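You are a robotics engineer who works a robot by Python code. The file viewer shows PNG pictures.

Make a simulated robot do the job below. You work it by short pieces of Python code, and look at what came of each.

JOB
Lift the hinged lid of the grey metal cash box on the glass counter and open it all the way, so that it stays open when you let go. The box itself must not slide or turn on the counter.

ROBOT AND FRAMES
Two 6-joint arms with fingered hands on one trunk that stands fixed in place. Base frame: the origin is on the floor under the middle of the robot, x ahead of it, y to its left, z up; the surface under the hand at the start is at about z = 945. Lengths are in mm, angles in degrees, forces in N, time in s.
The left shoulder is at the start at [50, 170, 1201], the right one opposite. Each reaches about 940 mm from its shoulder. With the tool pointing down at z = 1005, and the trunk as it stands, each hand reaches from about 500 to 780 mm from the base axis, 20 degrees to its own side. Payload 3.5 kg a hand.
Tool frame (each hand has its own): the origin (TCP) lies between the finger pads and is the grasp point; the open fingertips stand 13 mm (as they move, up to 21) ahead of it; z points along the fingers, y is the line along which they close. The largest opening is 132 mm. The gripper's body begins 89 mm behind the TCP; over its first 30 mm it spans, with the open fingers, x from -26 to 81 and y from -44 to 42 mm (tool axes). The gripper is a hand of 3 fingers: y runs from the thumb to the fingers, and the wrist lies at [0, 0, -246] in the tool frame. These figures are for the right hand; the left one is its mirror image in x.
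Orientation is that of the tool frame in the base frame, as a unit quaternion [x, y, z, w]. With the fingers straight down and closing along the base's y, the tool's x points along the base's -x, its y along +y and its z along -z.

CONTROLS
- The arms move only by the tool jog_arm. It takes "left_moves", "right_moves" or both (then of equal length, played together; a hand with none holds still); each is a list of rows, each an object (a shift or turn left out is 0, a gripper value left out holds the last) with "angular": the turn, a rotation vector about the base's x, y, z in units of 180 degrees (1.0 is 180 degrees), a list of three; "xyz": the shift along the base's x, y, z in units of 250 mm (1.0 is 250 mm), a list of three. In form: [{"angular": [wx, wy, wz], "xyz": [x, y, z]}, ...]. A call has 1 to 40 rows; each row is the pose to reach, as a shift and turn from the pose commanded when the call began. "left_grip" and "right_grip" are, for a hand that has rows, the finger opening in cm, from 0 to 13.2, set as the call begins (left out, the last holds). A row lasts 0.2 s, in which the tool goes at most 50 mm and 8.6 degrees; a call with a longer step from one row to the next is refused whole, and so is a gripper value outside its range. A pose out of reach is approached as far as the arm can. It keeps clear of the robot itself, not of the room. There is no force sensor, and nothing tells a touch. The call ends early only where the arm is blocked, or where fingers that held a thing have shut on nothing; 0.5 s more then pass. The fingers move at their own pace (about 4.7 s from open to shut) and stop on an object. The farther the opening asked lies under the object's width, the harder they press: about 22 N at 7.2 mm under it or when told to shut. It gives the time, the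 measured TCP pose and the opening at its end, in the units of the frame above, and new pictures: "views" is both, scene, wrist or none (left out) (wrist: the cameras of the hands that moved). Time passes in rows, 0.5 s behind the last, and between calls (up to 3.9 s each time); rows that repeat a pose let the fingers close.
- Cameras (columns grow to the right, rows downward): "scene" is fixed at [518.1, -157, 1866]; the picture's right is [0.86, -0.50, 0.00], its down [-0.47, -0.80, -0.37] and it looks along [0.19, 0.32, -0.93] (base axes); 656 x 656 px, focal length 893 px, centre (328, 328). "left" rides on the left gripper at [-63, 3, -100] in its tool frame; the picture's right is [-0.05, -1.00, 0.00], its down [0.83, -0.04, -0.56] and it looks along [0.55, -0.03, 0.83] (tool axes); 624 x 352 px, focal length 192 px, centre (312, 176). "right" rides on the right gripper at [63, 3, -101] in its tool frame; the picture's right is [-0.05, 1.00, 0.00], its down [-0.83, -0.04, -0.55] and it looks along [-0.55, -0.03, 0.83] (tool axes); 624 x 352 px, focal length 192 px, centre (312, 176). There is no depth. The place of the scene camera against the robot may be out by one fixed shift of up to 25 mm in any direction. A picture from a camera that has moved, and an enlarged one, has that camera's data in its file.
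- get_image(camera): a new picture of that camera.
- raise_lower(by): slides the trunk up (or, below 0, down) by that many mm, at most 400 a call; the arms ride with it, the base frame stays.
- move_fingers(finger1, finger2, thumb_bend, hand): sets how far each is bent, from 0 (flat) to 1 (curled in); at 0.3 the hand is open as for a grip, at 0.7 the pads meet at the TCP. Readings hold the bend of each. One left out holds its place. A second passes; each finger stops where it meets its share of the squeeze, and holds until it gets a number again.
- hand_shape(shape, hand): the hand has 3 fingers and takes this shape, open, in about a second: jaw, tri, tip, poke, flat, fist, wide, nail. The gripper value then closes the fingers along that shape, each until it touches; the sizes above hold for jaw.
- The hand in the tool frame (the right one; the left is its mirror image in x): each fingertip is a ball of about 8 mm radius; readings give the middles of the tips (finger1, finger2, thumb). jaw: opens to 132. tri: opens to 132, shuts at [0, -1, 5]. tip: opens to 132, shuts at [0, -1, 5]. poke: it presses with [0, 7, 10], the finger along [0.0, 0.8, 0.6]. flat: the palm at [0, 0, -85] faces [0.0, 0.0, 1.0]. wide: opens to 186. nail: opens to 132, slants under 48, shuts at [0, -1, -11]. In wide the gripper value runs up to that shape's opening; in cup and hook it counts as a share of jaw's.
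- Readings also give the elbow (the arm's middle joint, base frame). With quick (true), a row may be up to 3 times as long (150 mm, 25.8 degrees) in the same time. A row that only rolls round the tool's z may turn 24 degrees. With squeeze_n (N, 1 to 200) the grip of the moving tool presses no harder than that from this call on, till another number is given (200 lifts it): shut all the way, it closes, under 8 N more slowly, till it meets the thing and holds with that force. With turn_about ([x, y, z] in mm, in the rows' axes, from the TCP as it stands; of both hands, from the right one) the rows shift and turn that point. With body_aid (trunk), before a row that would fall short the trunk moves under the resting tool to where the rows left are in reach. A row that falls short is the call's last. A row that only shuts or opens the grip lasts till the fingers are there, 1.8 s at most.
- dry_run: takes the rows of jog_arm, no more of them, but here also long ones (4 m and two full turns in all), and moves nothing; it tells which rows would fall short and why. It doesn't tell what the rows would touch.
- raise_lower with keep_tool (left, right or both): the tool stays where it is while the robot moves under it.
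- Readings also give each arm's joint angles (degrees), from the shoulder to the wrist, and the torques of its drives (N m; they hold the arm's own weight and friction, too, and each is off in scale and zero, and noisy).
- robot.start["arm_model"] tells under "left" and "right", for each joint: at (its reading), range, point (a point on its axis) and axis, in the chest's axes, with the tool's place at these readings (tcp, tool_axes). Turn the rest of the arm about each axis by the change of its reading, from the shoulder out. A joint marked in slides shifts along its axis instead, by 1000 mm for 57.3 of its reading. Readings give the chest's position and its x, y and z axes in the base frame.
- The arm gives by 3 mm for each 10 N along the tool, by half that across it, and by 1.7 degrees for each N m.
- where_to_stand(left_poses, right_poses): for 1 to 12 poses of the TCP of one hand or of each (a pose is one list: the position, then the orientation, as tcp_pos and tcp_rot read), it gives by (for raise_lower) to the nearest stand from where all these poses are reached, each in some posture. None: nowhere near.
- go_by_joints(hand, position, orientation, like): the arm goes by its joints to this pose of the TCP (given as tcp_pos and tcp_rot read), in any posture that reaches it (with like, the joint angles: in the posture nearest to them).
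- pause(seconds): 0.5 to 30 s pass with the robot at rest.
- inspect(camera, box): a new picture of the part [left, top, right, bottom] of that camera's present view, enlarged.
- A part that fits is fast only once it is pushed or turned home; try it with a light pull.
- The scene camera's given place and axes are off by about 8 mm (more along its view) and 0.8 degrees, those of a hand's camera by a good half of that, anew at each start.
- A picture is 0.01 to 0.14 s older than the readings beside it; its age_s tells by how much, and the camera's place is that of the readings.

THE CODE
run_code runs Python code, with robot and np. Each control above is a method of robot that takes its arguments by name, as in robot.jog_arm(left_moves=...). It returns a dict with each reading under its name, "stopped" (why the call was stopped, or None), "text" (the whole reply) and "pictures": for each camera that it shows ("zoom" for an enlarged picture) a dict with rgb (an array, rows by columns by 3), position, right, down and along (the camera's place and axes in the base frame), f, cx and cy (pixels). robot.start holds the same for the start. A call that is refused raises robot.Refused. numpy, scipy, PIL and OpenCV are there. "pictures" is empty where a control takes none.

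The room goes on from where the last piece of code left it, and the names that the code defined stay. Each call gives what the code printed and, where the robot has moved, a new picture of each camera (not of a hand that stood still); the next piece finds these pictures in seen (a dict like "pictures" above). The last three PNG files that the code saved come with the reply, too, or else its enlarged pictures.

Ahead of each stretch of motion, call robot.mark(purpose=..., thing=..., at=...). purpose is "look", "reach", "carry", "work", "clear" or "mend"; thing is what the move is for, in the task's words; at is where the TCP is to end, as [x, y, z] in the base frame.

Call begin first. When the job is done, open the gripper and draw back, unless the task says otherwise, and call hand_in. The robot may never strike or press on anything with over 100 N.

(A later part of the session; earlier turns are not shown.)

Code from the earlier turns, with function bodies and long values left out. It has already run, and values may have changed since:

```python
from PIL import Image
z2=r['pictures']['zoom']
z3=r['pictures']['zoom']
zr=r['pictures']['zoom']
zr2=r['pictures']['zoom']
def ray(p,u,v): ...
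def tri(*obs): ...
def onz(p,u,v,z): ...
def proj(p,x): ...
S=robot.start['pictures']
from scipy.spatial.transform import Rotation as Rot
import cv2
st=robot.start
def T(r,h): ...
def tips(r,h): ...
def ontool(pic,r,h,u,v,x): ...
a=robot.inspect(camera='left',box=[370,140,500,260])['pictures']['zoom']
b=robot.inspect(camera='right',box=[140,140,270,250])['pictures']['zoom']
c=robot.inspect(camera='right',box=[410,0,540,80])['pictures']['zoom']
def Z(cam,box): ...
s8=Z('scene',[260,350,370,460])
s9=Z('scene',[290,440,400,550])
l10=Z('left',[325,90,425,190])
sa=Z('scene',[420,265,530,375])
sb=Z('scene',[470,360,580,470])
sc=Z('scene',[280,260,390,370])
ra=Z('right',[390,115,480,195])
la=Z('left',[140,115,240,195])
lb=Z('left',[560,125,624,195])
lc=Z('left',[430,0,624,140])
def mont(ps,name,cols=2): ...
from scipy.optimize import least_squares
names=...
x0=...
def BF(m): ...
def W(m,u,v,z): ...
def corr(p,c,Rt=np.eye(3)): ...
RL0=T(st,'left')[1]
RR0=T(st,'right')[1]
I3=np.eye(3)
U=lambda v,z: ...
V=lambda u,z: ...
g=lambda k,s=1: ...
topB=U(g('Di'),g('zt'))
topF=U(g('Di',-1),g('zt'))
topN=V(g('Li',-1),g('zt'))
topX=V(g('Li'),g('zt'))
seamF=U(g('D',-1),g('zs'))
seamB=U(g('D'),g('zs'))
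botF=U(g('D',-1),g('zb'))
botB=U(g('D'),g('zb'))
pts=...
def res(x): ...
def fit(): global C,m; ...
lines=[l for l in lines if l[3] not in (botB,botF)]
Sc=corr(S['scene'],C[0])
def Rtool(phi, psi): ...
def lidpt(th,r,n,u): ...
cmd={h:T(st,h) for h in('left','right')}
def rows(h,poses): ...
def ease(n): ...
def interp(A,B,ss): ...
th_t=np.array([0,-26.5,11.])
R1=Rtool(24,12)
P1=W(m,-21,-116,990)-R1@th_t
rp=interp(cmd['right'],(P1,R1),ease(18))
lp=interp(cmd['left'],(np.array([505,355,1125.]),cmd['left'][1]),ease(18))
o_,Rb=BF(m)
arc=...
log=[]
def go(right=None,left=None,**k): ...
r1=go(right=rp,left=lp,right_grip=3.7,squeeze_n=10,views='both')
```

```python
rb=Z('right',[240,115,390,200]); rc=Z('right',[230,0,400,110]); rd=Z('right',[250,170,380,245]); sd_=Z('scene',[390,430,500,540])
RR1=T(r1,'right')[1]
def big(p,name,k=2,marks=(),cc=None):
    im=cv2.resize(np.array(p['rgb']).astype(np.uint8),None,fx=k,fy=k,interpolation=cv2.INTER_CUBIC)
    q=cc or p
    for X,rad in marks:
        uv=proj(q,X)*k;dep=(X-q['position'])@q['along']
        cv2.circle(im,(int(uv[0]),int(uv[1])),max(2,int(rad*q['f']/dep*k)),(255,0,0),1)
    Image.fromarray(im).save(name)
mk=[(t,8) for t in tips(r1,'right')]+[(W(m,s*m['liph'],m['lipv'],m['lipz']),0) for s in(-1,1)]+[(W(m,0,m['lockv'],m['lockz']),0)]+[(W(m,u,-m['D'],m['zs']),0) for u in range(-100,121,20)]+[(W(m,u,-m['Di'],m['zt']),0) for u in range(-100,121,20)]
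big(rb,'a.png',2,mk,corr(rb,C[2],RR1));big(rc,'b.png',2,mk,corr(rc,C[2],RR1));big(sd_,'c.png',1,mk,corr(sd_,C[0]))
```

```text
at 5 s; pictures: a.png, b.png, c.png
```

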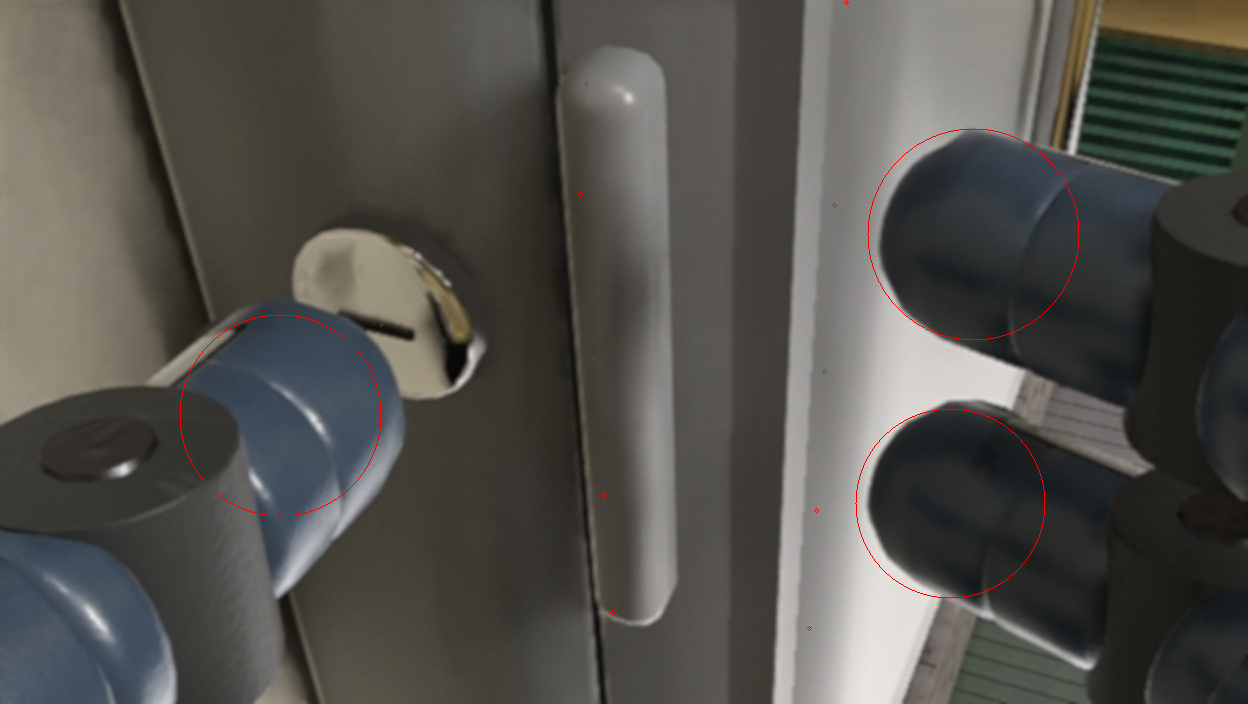

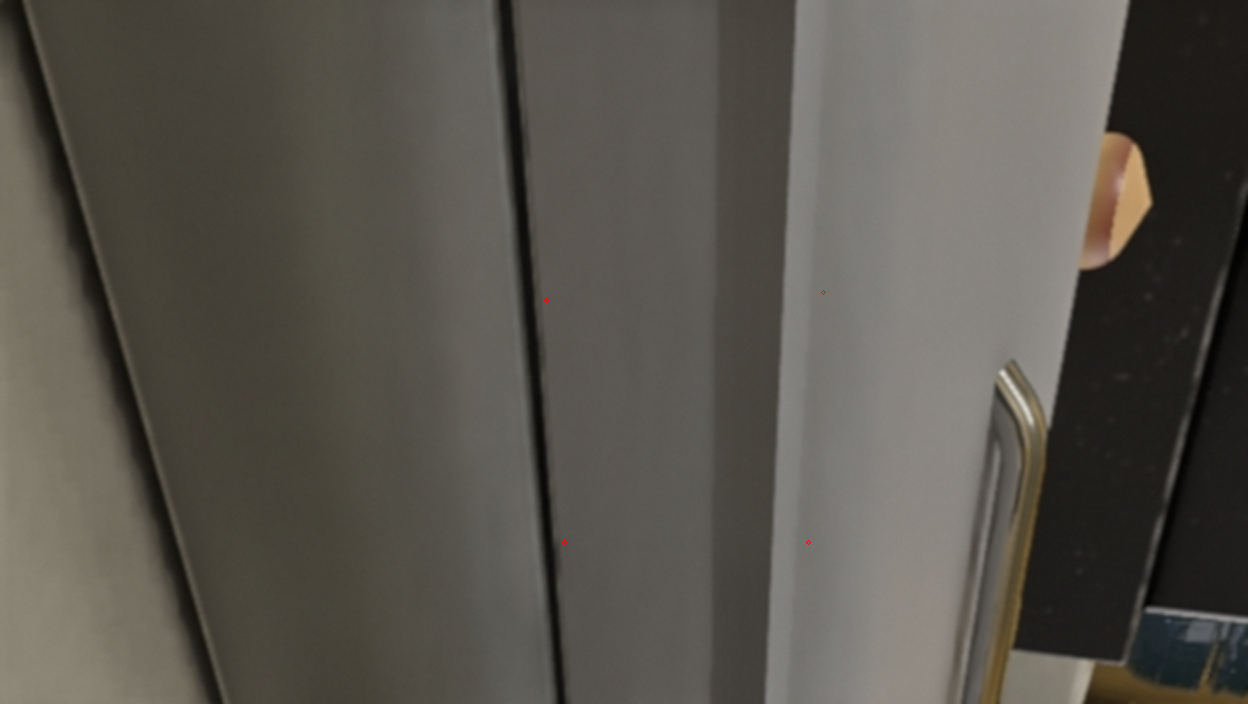

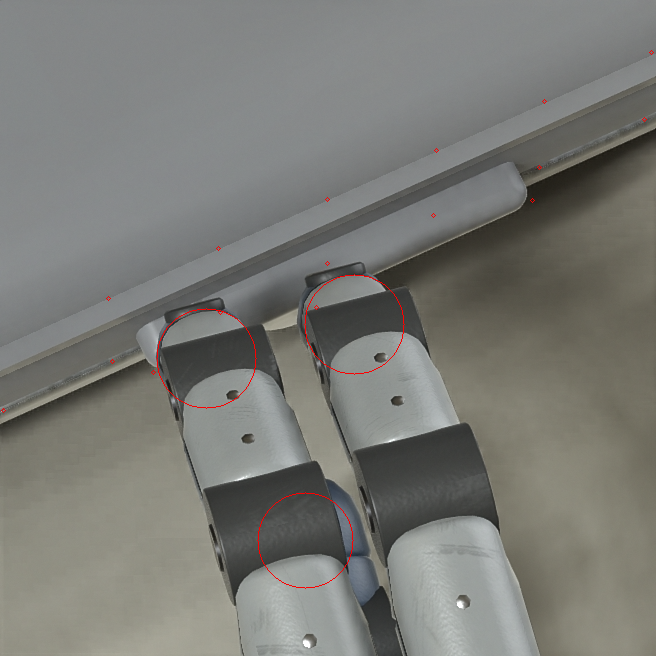

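```python
names+=['Db','Dl','zl']; x0.update(m); x0.update(Db=80,Dl=83,zl=1015)
botF2=U(g('Db',-1),g('zb')); lidF=U(g('Dl',-1),g('zl'))
H=lambda L:[(u/2,v/2) for u,v in L]
lines+=[(2,RR0,c,botF2,[(175,130),(100,350)]),(2,RR0,ra,botF2,[(222,0),(105,335)]),
(2,RR1,rc,botF2,H([(24,0),(222,700)])),(2,RR1,rb,botF2,H([(122,0),(318,700)])),
(2,RR1,rc,seamF,H([(505,0),(561,700)])),(2,RR1,rb,seamF,H([(547,0),(603,700)])),
(2,RR1,rc,topF,H([(826,0),(790,700)])),(2,RR1,rb,topF,H([(835,0),(793,700)])),
(2,RR1,rc,lidF,H([(719,0),(711,700)])),(2,RR1,rb,lidF,H([(737,0),(729,700)])),(2,RR0,c,lidF,[(420,57),(283,350)]),(2,RR0,ra,lidF,[(388,0),(364,55)]),(0,I3,s9,lidF,[(300,455),(655,291)])]
t1=tips(r1,'right')
pts+=[(2,RR1,rb,lambda m:W(m,0,m['lockv'],m['lockz']),(376/2,325/2),.5),
(2,RR1,rb,lambda m:t1[0],(985/2,236/2),1),(2,RR1,rb,lambda m:t1[1],(963/2,497/2),1),(2,RR1,rb,lambda m:t1[2],(298/2,404/2),1),
(0,I3,sd_,lambda m:t1[1],(348,325),1),(0,I3,sd_,lambda m:t1[2],(312,530),1.5),
(2,RR1,rb,lambda m:W(m,m['liph'],m['lipv'],m['lipz']),(636/2,632/2),1),(2,RR1,rb,lambda m:W(m,-m['liph'],m['lipv'],m['lipz']),(608/2,92/2),1)]
fit()
o_,Rb=BF(m)
print([Rb.T@(t-o_) for t in t1])
X,e=tri((corr(rb,C[2],RR1),149,202),(corr(sd_,C[0]),312,530));print('thumb seen',Rb.T@(X-o_),e)
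for uv in [(192,210),(254,171)]: print('thumb joints',ontool(corr(r1['pictures']['right'],C[2],RR1),r1,'right',*uv,11))
for uv in [(452,174),(394,142)]: print('finger joints',ontool(corr(r1['pictures']['right'],C[2],RR1),r1,'right',*uv,23))
q=corr(z2,C[0])
for uv in [(200,430),(460,313)]: print('lip edge',Rb.T@(onz(q,*uv,m['lipz']-2)-o_))
```

```text
{'cx': (733.9, 0.7), 'cy': (25.7, 0.6), 'yaw': (-6.3, 0.2), 'Li': (120.4, 0.5), 'Di': (78.8, 0.4), 'zt': (1022.2, 0.6), 'D': (84.7, 0.4), 'zs': (998.7, 0.7), 'zb': (944.9, 1.3), 'hv': (86.3, 0.6), 'hz': (998.7, 1.2), 'hu0': (-90.6, 1.0), 'hu1': (-49.9, 0.9), 'lipv': (-90.6, 0.6), 'lipz': (1005.9, 1.0), 'liph': (35.1, 0.6), 'lockv': (-87.8, 0.6), 'lockz': (976.9, 0.9), 'hl': (55.6, 0.7), 'hzz': (1026.8, 1.2), 'Db': (77.4, 1.0), 'Dl': (82.3, 0.5), 'zl': (1014.9, 0.6)}
[[  4.1 -11.8  15.7   0.   -0.1  -0.3]
 [  0.8  -1.7   1.   -0.1  -0.3  -0.2]
 [ -1.2  -3.   -3.6   0.1   0.4   0.1]]
[-0.1  0.2 -0.8 -0.1  2.4 -1.7 -0.2  0.   0.1 -0.3  0.3 -1.   0.2 -0.2
  0.5 -0.2 -0.5  0.1 -0.  -0.2  0.2 -0.1 -0.7  1.3 -0.2  0.5  0.6 -0.9
  0.1 -0.3  0.2 -0.2  1.   0.6  0.4 -0.3 -1.  -1.1  5.3  1.9 -0.3  0.2
  0.3 -0.1  0.3 -0.3  0.6 -0.6 -0.1 -0.2 -0.1 -0.3 -0.5  0.2  0.  -0.4
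  0.1 -0.   0.1 -0.1  0.6 -0.3 -0.3 -0.  -0.4  0.5  0.3  0.1 -0.3  0.6
  0.3  0.5  0.1  0.1 -0.   0.8 -0.1 -0.1  1.2  0.7  1.  -0.4  0.6  0.4
 -0.2  0.1 -0.2 -0.1  0.2  0.1  0.2  0.1 -0.   0.2  0.9 -0.5  1.1 -0.
  0.3  0.1  0.5  1.1  0.2  0.5 -0.6 -0.2 -0.4  0.   0.5  0.1 -0.  -0.2
  0.1 -0.3 -0.1  0.5 -0.8  0.6  1.  -0.5 -0.7  0.7 -0.6  0.2 -0.8 -0.3
  0.3 -1.   1.1  0.  -0.2 -0.5  0.3 -0.6  0.3 -0.2 -0.9 -0.6 -0.4 -1.
 -1.2  0.4  1.2  0.2 -0.   0. ]
[array([ -32.8,  -96.4, 1040. ]), array([  -9.3, -101.3, 1042. ]), array([ -22.5, -123.2,  992.9])]
thumb seen [ -21.5 -122.2  992.8] [0.7 0.7]
thumb joints [ 11.  -50.7 -49.1]
thumb joints [ 11.  -33.1 -21.3]
finger joints [ 23.   45.8 -49.2]
finger joints [ 23.   36.1 -20.5]
lip edge [ -23.8  -91.  1003.9]
lip edge [  29.1  -91.2 1003.9]
at 5 s; pictures: none, as the robot has not moved
```

```python
P2=cmd['right'][0]+Rb@np.array([0.5,27.6,-2.5])
robot.mark(purpose='reach',thing='lid of the cash box',at=P2.tolist())
r2=go(right=interp(cmd['right'],(P2,R1),ease(5)),views='both')
def B(X): return Rb.T@(np.array(X)-o_)
print([B(t) for t in tips(r2,'right')])
def look(r,box=[230,105,400,215],sbox=[390,410,500,520]):
    Rr=T(r,'right')[1]
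    p=Z('right',box);s=Z('scene',sbox)
    mk=[(t,8) for t in tips(r,'right')]+[(W(m,s_*m['liph'],m['lipv'],m['lipz']),0) for s_ in(-1,1)]+[(W(m,0,m['lockv'],m['lockz']),0)]+[(W(m,u,-m['D'],m['zs']),0) for u in range(-100,121,20)]+[(W(m,u,-m['Di'],m['zt']),0) for u in range(-100,121,20)]+[(W(m,u,-m['Db'],m['zb']),0) for u in range(-100,121,20)]
    big(p,'a.png',2,mk,corr(p,C[2],Rr));big(s,'c.png',1,mk,corr(s,C[0]))
    return p,s
p2,s2=look(r2)
```

```text
stopped None
clock 5.9
right_tcp_pos [700.3, -58.6, 1016.3]
right_opening 35.9
right_bend [0.59, 0.59, 0.59]
right_fingertips [[11.7, 25.8, 5.6], [-12.4, 25.6, 5.3], [0.5, -28.2, 2.9]]
right_joint angles [10.0, 81.8, 0.0, 9.7, 67.4, -78.2, -99.2]
right_joint torques [-0.76, 13.33, -0.32, -3.08, 0.94, 0.02, -0.02]
left_tcp_pos [504.5, 355.3, 1124.9]
chest position [-0.3, 0.7, 1201.2]
err [-1.3  0.1  0.2] [-0.3  0.  -0. ]
[array([ -34.4,  -69.7, 1036.6]), array([ -10.9,  -74.6, 1038.6]), array([-24. , -96.5, 989.4])]
at 6 s; pictures: scene, right, a.png, c.png
```

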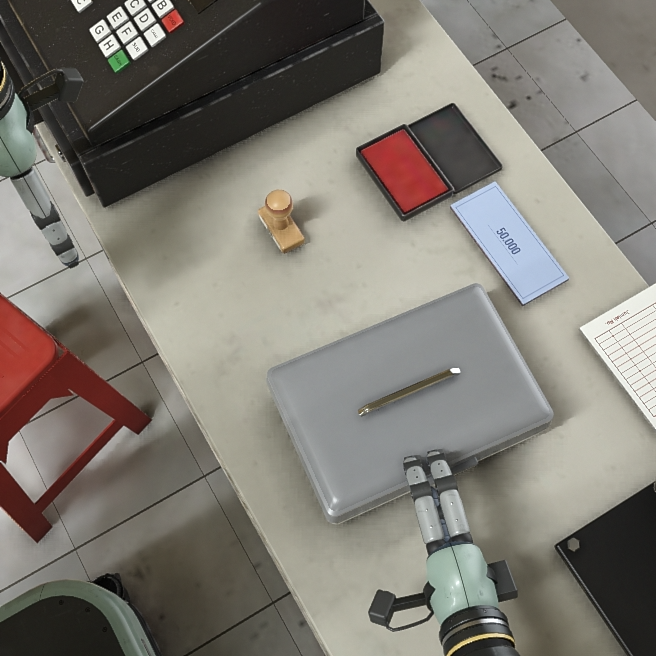

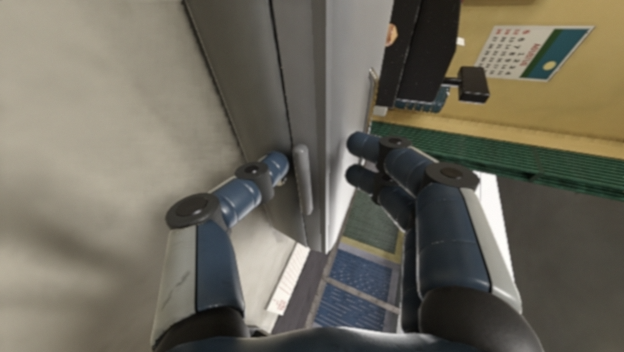

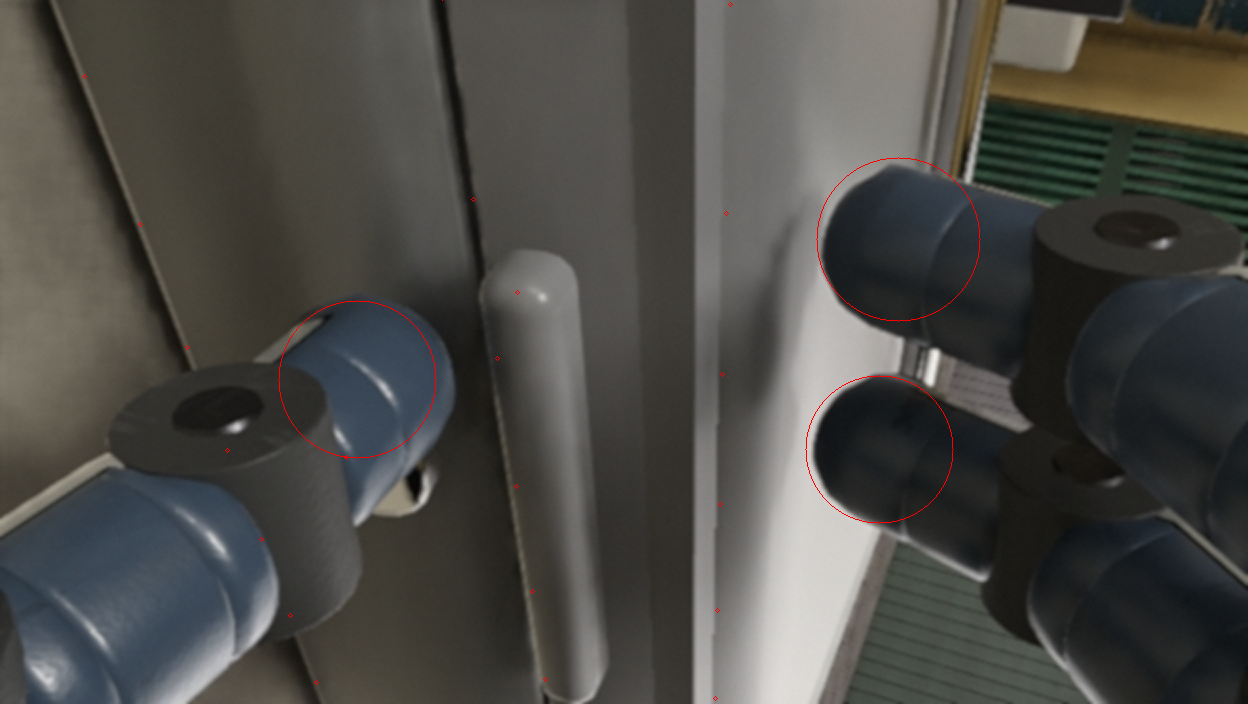

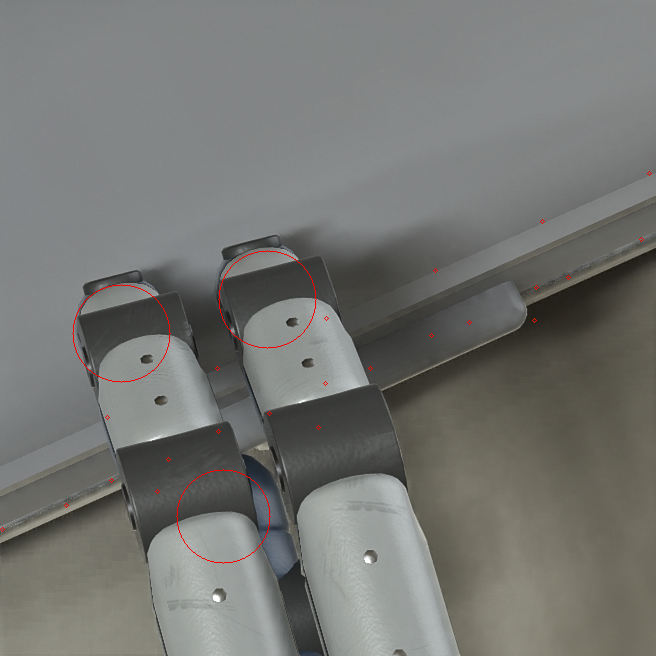

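```python
th_t=np.array([0,-27.3,4.0])
print('thumb now',B(P2+R1@th_t))
U0=B(P2+R1@th_t)[0]
def pose(th,r,n,rho,psi,t=None):
    R=Rtool(th+rho,psi);return lidpt(th,r,n,U0)-R@(th_t if t is None else t),R
def rollpose(th):
    rho=np.interp(th,[0,30,90],[24,8,8]);psi=np.interp(th,[0,8,85],[12,12,28])
    al=np.radians(32-(24-rho)*8/11)
    return pose(th,174.3+11*np.sin(al),6.0-11*np.cos(al),rho,psi)
path=[pose(0,180.2,-7.5,24,12),pose(0,180.1,-4.5,24,12)]+[rollpose(t) for t in (0.8,2.2,3.9,5.6,7.1,8)]
for p,R in path: print(B(p+R@th_t))
robot.mark(purpose='work',thing='lid of the cash box',at=path[-1][0].tolist())
r3=go(right=path,views='both')
print([B(t) for t in tips(r3,'right')])
p3,s3=look(r3,box=[200,105,400,235])
```

```text
thumb now [-22.  -95.1 989.6]
[-22.  -93.9 991.2]
[-22.  -93.8 994.2]
[-22.  -93.8 997.9]
[ -22.   -93.7 1002.2]
[ -22.   -93.4 1007.5]
[ -22.   -92.9 1012.7]
[ -22.   -92.4 1017.3]
[ -22.   -92.  1020.1]
stopped None
clock 7.9
right_tcp_pos [700.1, -54.9, 1046.8]
right_opening 35.8
right_bend [0.59, 0.59, 0.59]
right_fingertips [[11.7, 25.8, 5.6], [-12.4, 25.6, 5.3], [0.5, -26.8, 3.9]]
right_joint angles [9.0, 85.9, 0.0, 9.5, 63.2, -78.5, -94.8]
right_joint torques [-0.44, 15.44, -0.72, -1.36, 1.36, -0.06, -0.01]
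left_tcp_pos [504.6, 355.2, 1124.9]
chest position [-0.2, 0.6, 1201.2]
err [-2.  -0.9  0.7] [0.1 0.1 0. ]
[array([ -35. ,  -64.9, 1066. ]), array([ -11.5,  -69.7, 1068.2]), array([ -24.4,  -92.9, 1021.2])]
at 8 s; pictures: scene, right, a.png, c.png
```

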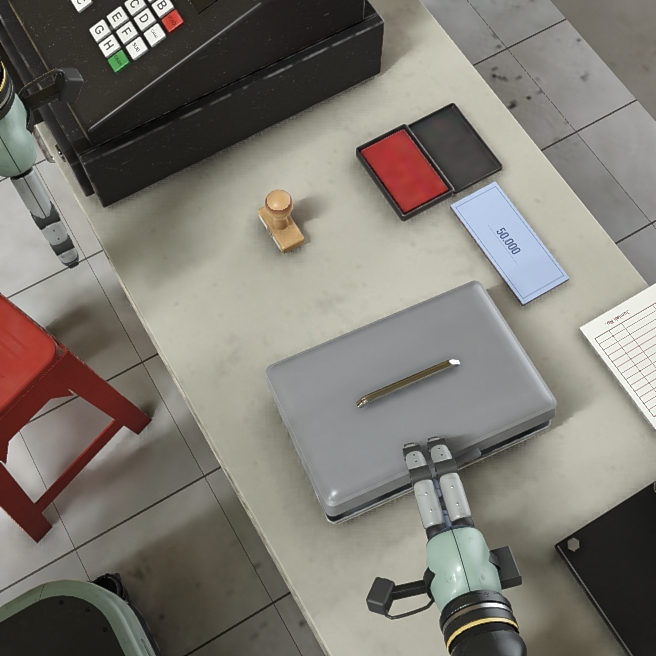

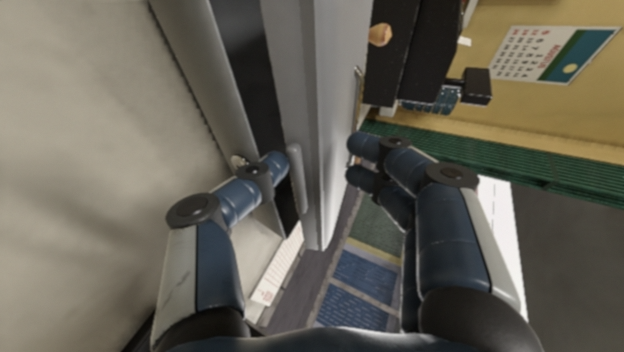

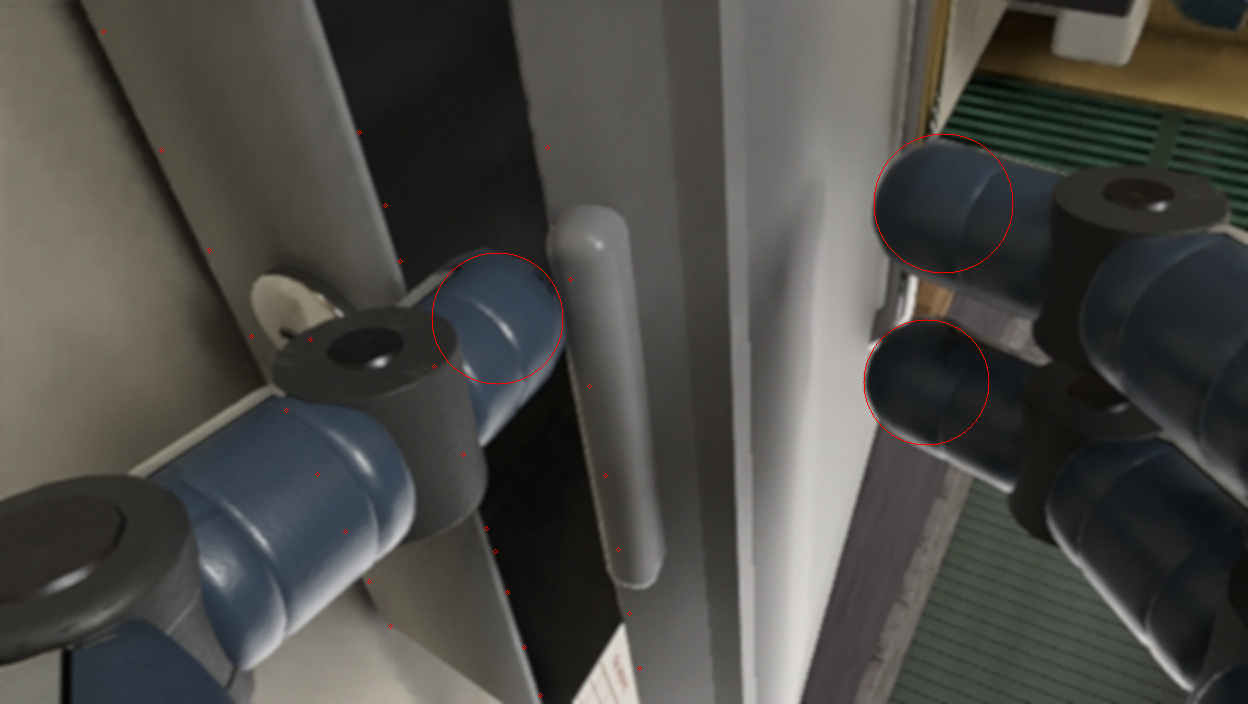

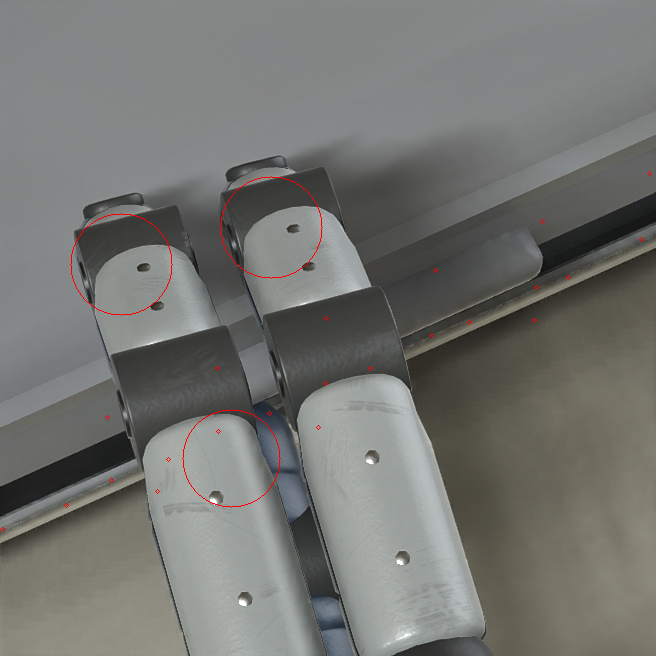

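```python
def rollpose(th):
    rho=np.interp(th,[0,30,90],[24,8,8]);psi=np.interp(th,[0,8,85],[12,12,28])
    al=np.radians(32-(24-rho)*8/11-np.interp(th,[8,30,60],[0,6,21]))
    return pose(th,174.3+11*np.sin(al),6.0-11*np.cos(al),rho,psi)
def trap(n,k=2):
    v=np.minimum(1,np.minimum(np.arange(1,n+1),np.arange(n,0,-1))/(k+1));return np.cumsum(v)/v.sum()
path=[rollpose(8+52*s) for s in trap(16)]
robot.mark(purpose='work',thing='lid of the cash box',at=path[-1][0].tolist())
r4=go(right=path,views='both')
print([B(t) for t in tips(r4,'right')])
def lidmarks(th):
    hv=m['hv'];hz=m['hz']
    L=[(lidpt(th,hv+s*m['Di'],m['zt']-hz,u),0) for u in range(-110,111,20) for s in(1,)]
    L+=[(lidpt(th,hv+84,0.5,u),0) for u in range(-110,111,20)]
    L+=[(lidpt(th,r_,0.5,s*125.5),0) for r_ in range(10,170,20) for s in(-1,1)]
    L+=[(lidpt(th,hv+91,7,s*35),0) for s in(-1,1)]
    return L
basemarks=[(W(m,u,s*m['D'],m['zs']),0) for u in range(-110,111,20) for s in(-1,1)]+[(W(m,s*126.2,v,m['zs']),0) for v in range(-70,71,20) for s in(-1,1)]
def look2(r,th,box=[200,105,400,235],sbox=[240,190,590,540]):
    Rr=T(r,'right')[1]
    p=Z('right',box);s=Z('scene',sbox)
    mk=[(t,8) for t in tips(r,'right')]+lidmarks(th)+basemarks
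    big(p,'a.png',2,mk,corr(p,C[2],Rr));big(s,'c.png',2,mk,corr(s,C[0]))
    return p,s
p4,s4=look2(r4,60)
```

```text
stopped None
clock 11.7
right_tcp_pos [711.5, 47.3, 1162.2]
right_opening 38.0
right_bend [0.59, 0.59, 0.58]
right_fingertips [[11.7, 25.8, 5.6], [-12.4, 25.6, 5.3], [-0.5, -28.8, 3.0]]
right_joint angles [-14.3, 106.6, 0.0, 10.4, 11.0, -77.3, -64.5]
right_joint torques [-0.89, 13.93, -0.67, 6.67, 0.4, 0.83, -0.09]
left_tcp_pos [504.7, 355.4, 1125.0]
chest position [-0.3, 0.9, 1201.2]
err [-1.1  0.2  1.5] [ 0.1 -0.1  0.1]
[array([ -33.3,   46.5, 1162.9]), array([ -11.2,   42.7, 1171.8]), array([ -23. ,   -6.8, 1149. ])]
at 12 s; pictures: scene, right, a.png, c.png
```

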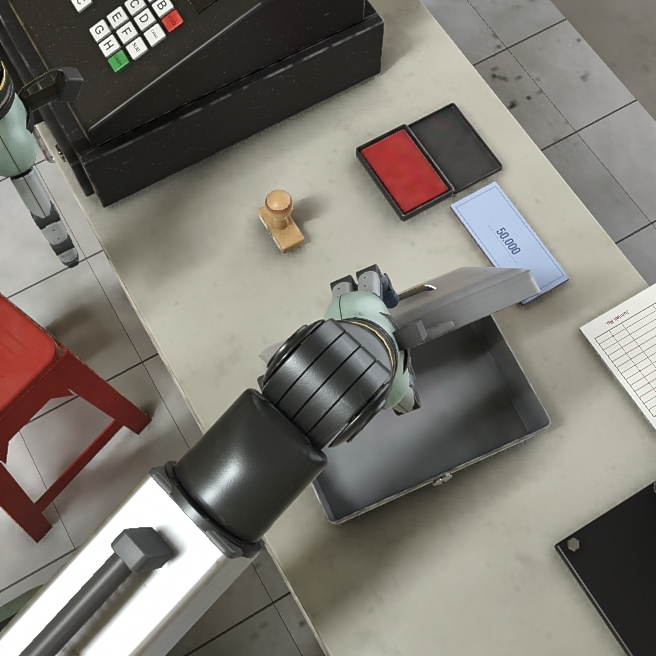

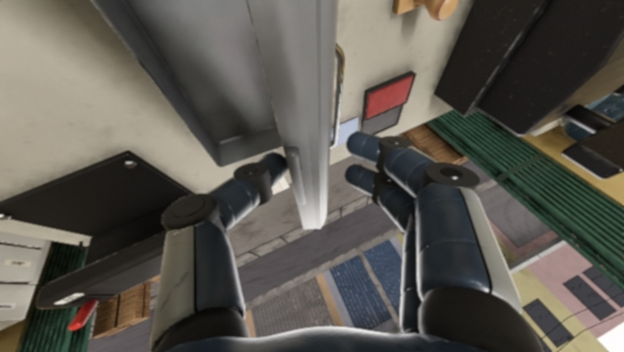

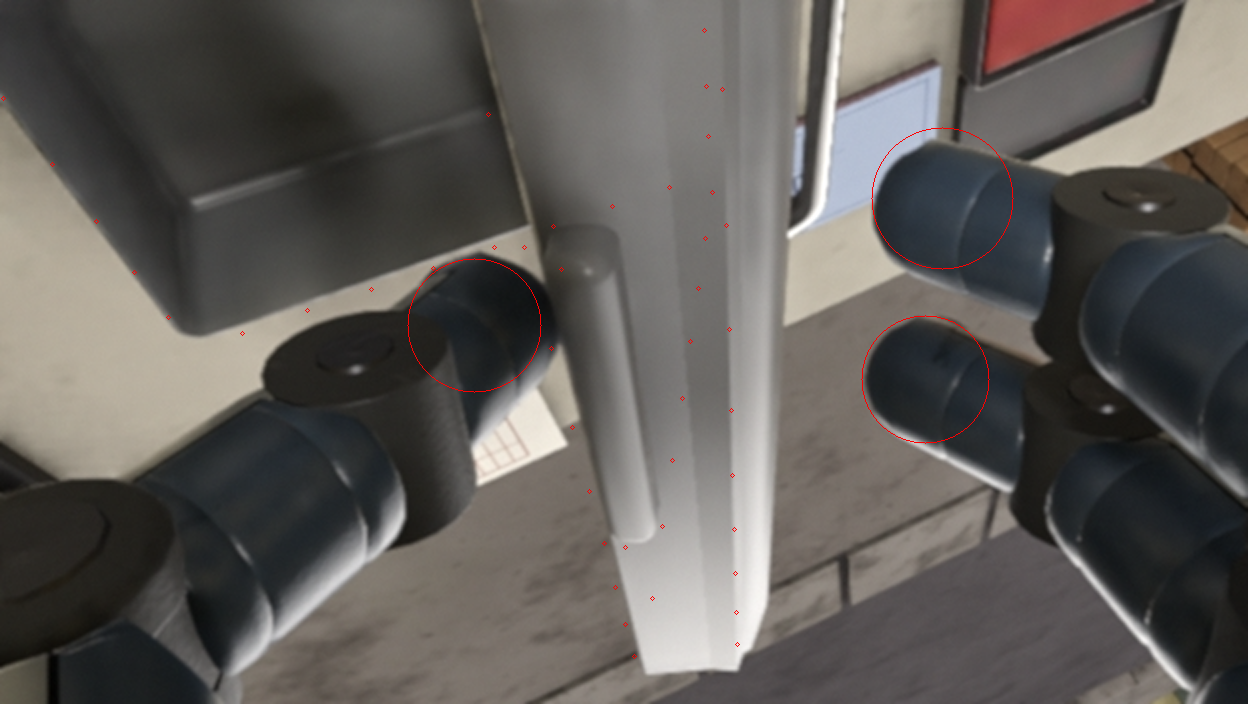

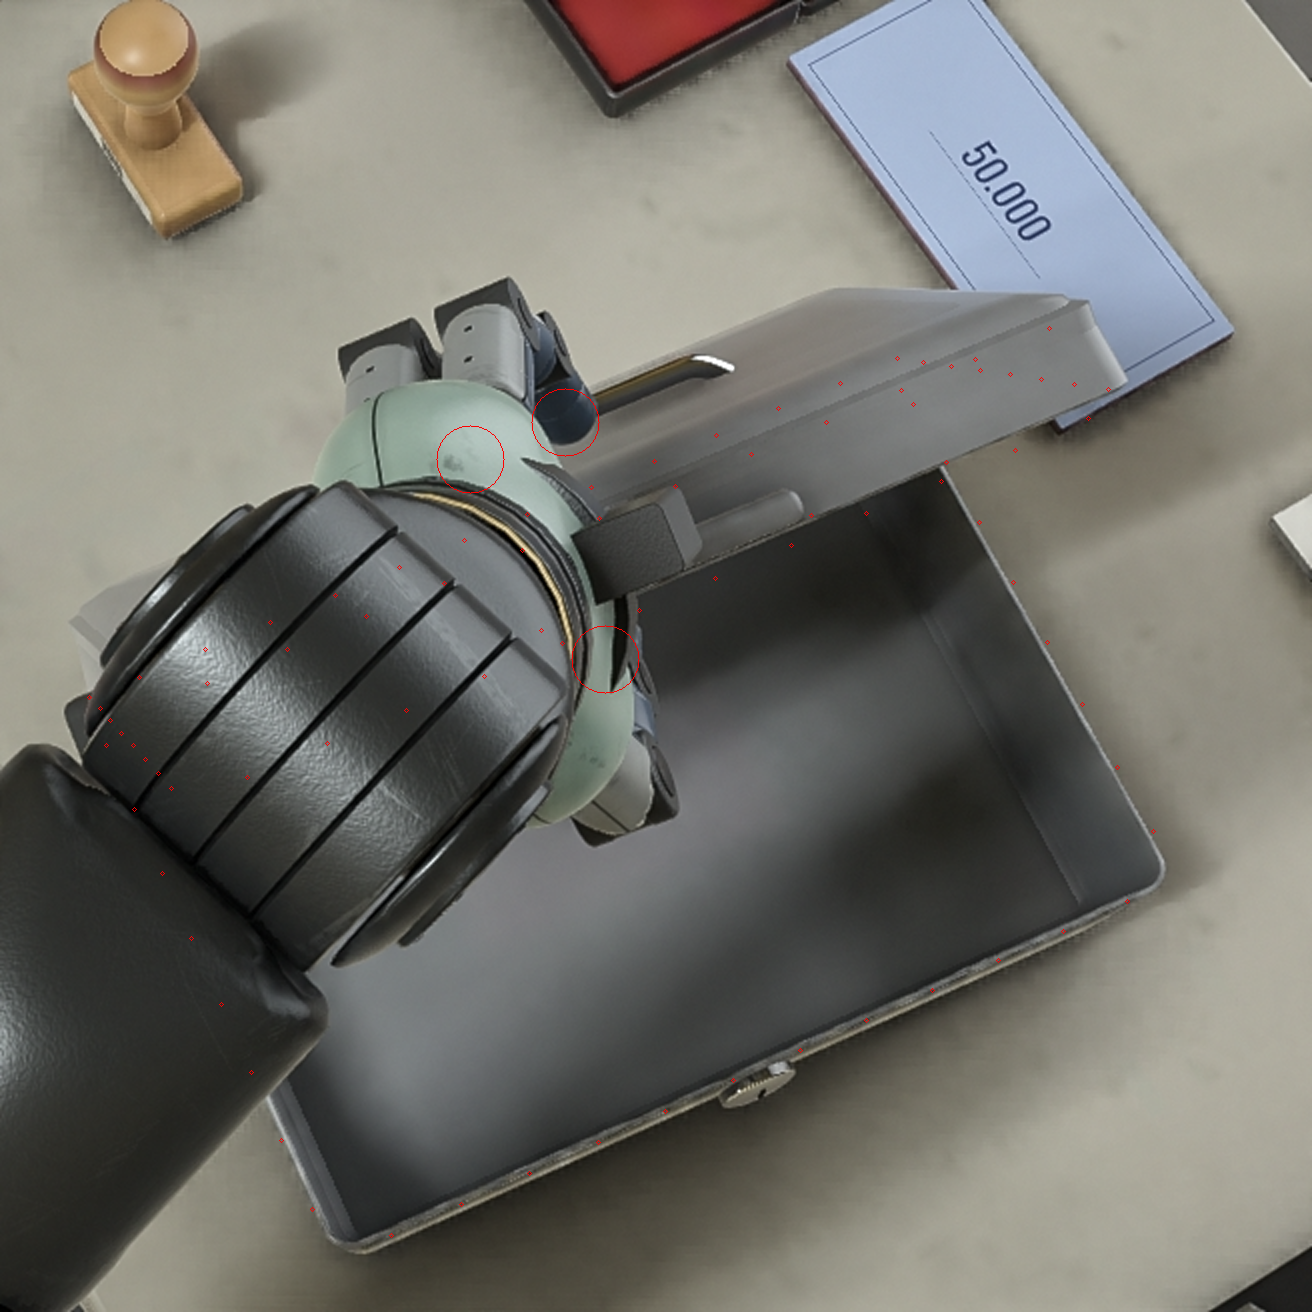

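```python
def pose2(th):
    rho=np.interp(th,[60,80],[8,12]);psi=np.interp(th,[0,8,85],[12,12,28])
    return pose(th,np.interp(th,[60,78],[174.2,168.5]),-5.0,rho,psi)
path=[pose2(60+28*s) for s in trap(10)]
print(robot.dry_run(right_moves=rows('right',path))['text'])
robot.mark(purpose='work',thing='lid of the cash box',at=path[-1][0].tolist())
r5=go(right=path,views='both')
print([B(t) for t in tips(r5,'right')])
p5,s5=look2(r5,90,sbox=[190,130,590,530])
```

```text
every row is in reach
right fingertips at the last pose, as now bent (base frame): [[716.0, 155.0, 1151.0], [737.0, 155.0, 1163.0], [719.0, 103.0, 1169.0]]
stopped None
clock 14.2
right_tcp_pos [720.6, 132.4, 1167.1]
right_opening 36.4
right_bend [0.58, 0.59, 0.59]
right_fingertips [[11.8, 27.6, 5.3], [-12.4, 25.6, 5.3], [-0.4, -27.7, 4.2]]
right_joint angles [-32.1, 105.4, 0.0, 15.2, -24.1, -88.3, -56.8]
right_joint torques [-0.36, 15.5, -0.23, 5.16, -0.57, 0.06, 0.0]
left_tcp_pos [504.8, 355.8, 1124.9]
chest position [0.4, -0.0, 1200.4]
err [-0.9  1.7  1.4] [ 0.   0.3 -0.2]
[array([ -32.9,  130. , 1152.3]), array([ -11.5,  129.9, 1163.7]), array([ -22.8,   76.6, 1168.4])]
at 14 s; pictures: scene, right, a.png, c.png
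```

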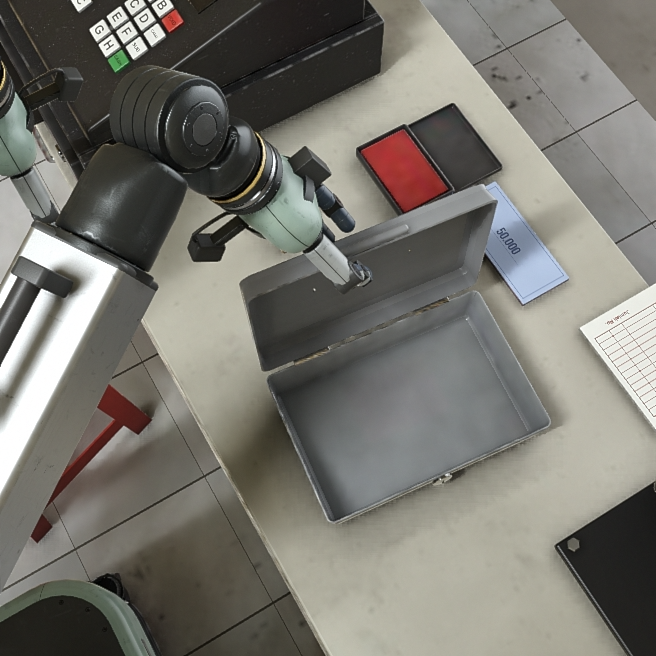

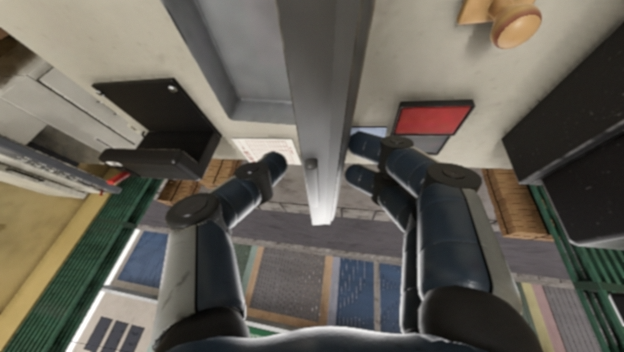

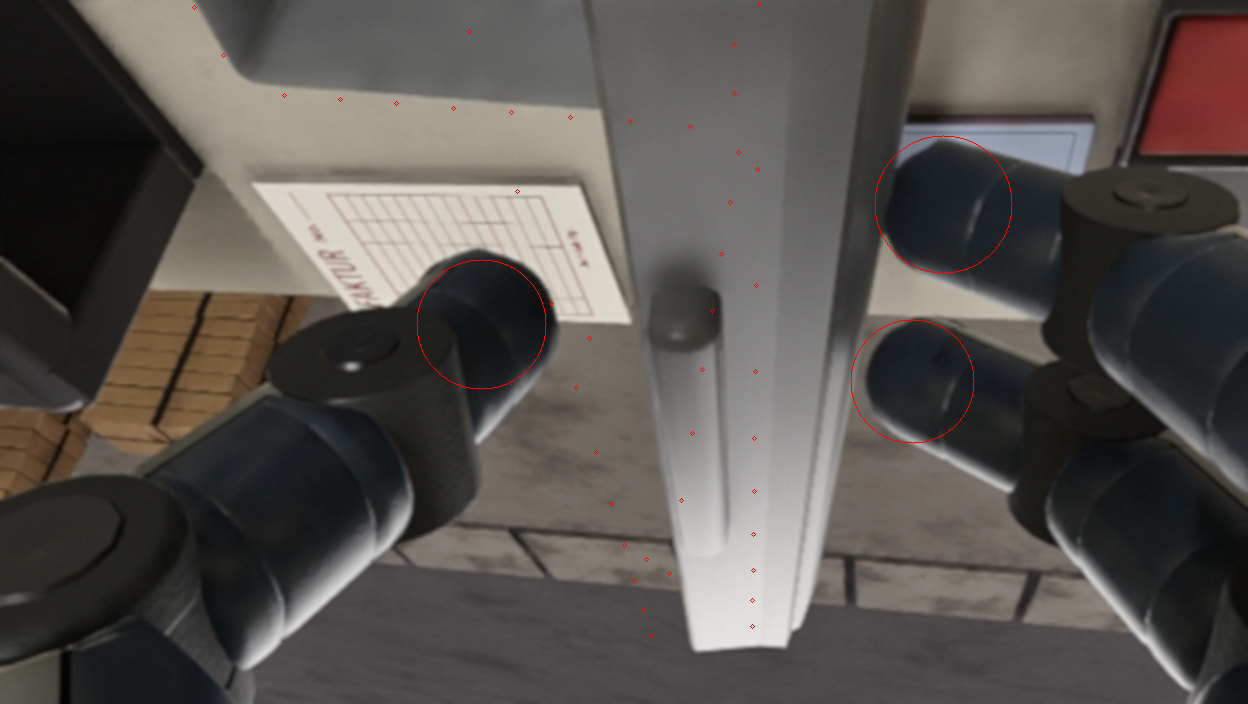

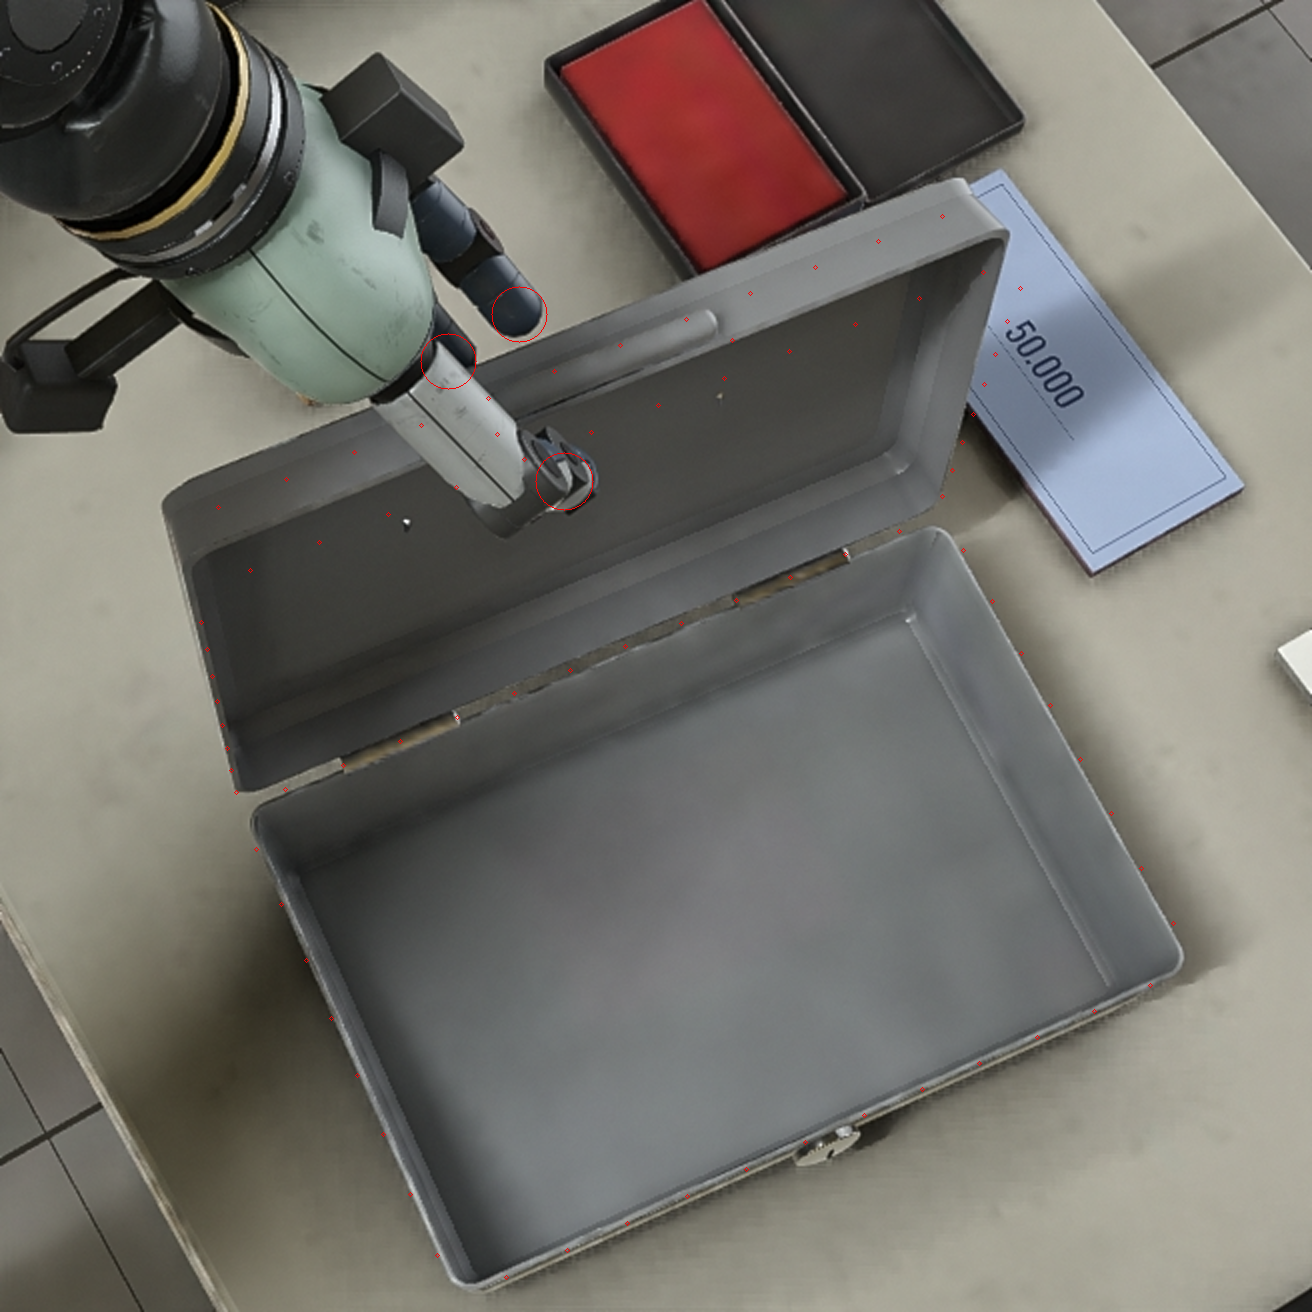

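```python
P6=cmd['right'][0]+Rb@np.array([0,10,-25])
path=interp(cmd['right'],(P6,cmd['right'][1]),trap(17,1))
robot.mark(purpose='work',thing='lid of the cash box',at=P6.tolist())
r6=go(right=path,right_grip=13.2,views='both')
print([B(t) for t in tips(r6,'right')])
p6,s6=look2(r6,110,box=[250,60,500,235],sbox=[190,130,590,530])
```

```text
stopped None
clock 18.7
right_tcp_pos [721.1, 142.0, 1142.7]
right_opening 131.3
right_bend [0.3, 0.3, 0.3]
right_fingertips [[11.1, 73.8, 5.3], [-12.3, 73.4, 4.7], [0.1, -75.0, 3.8]]
right_joint angles [-32.7, 103.2, 0.0, 15.2, -24.3, -86.5, -55.4]
right_joint torques [-0.3, 15.72, -0.61, 4.57, -0.49, 0.51, -0.01]
left_tcp_pos [504.7, 355.7, 1124.9]
chest position [0.3, -0.2, 1200.4]
err [-1.5  1.4  2. ] [ 0.   0.3 -0.2]
[array([ -32.7,  185.1, 1120.2]), array([ -12.2,  186.6, 1131.5]), array([ -24.1,   39.7, 1152.4])]
at 19 s; pictures: scene, right, a.png, c.png
```

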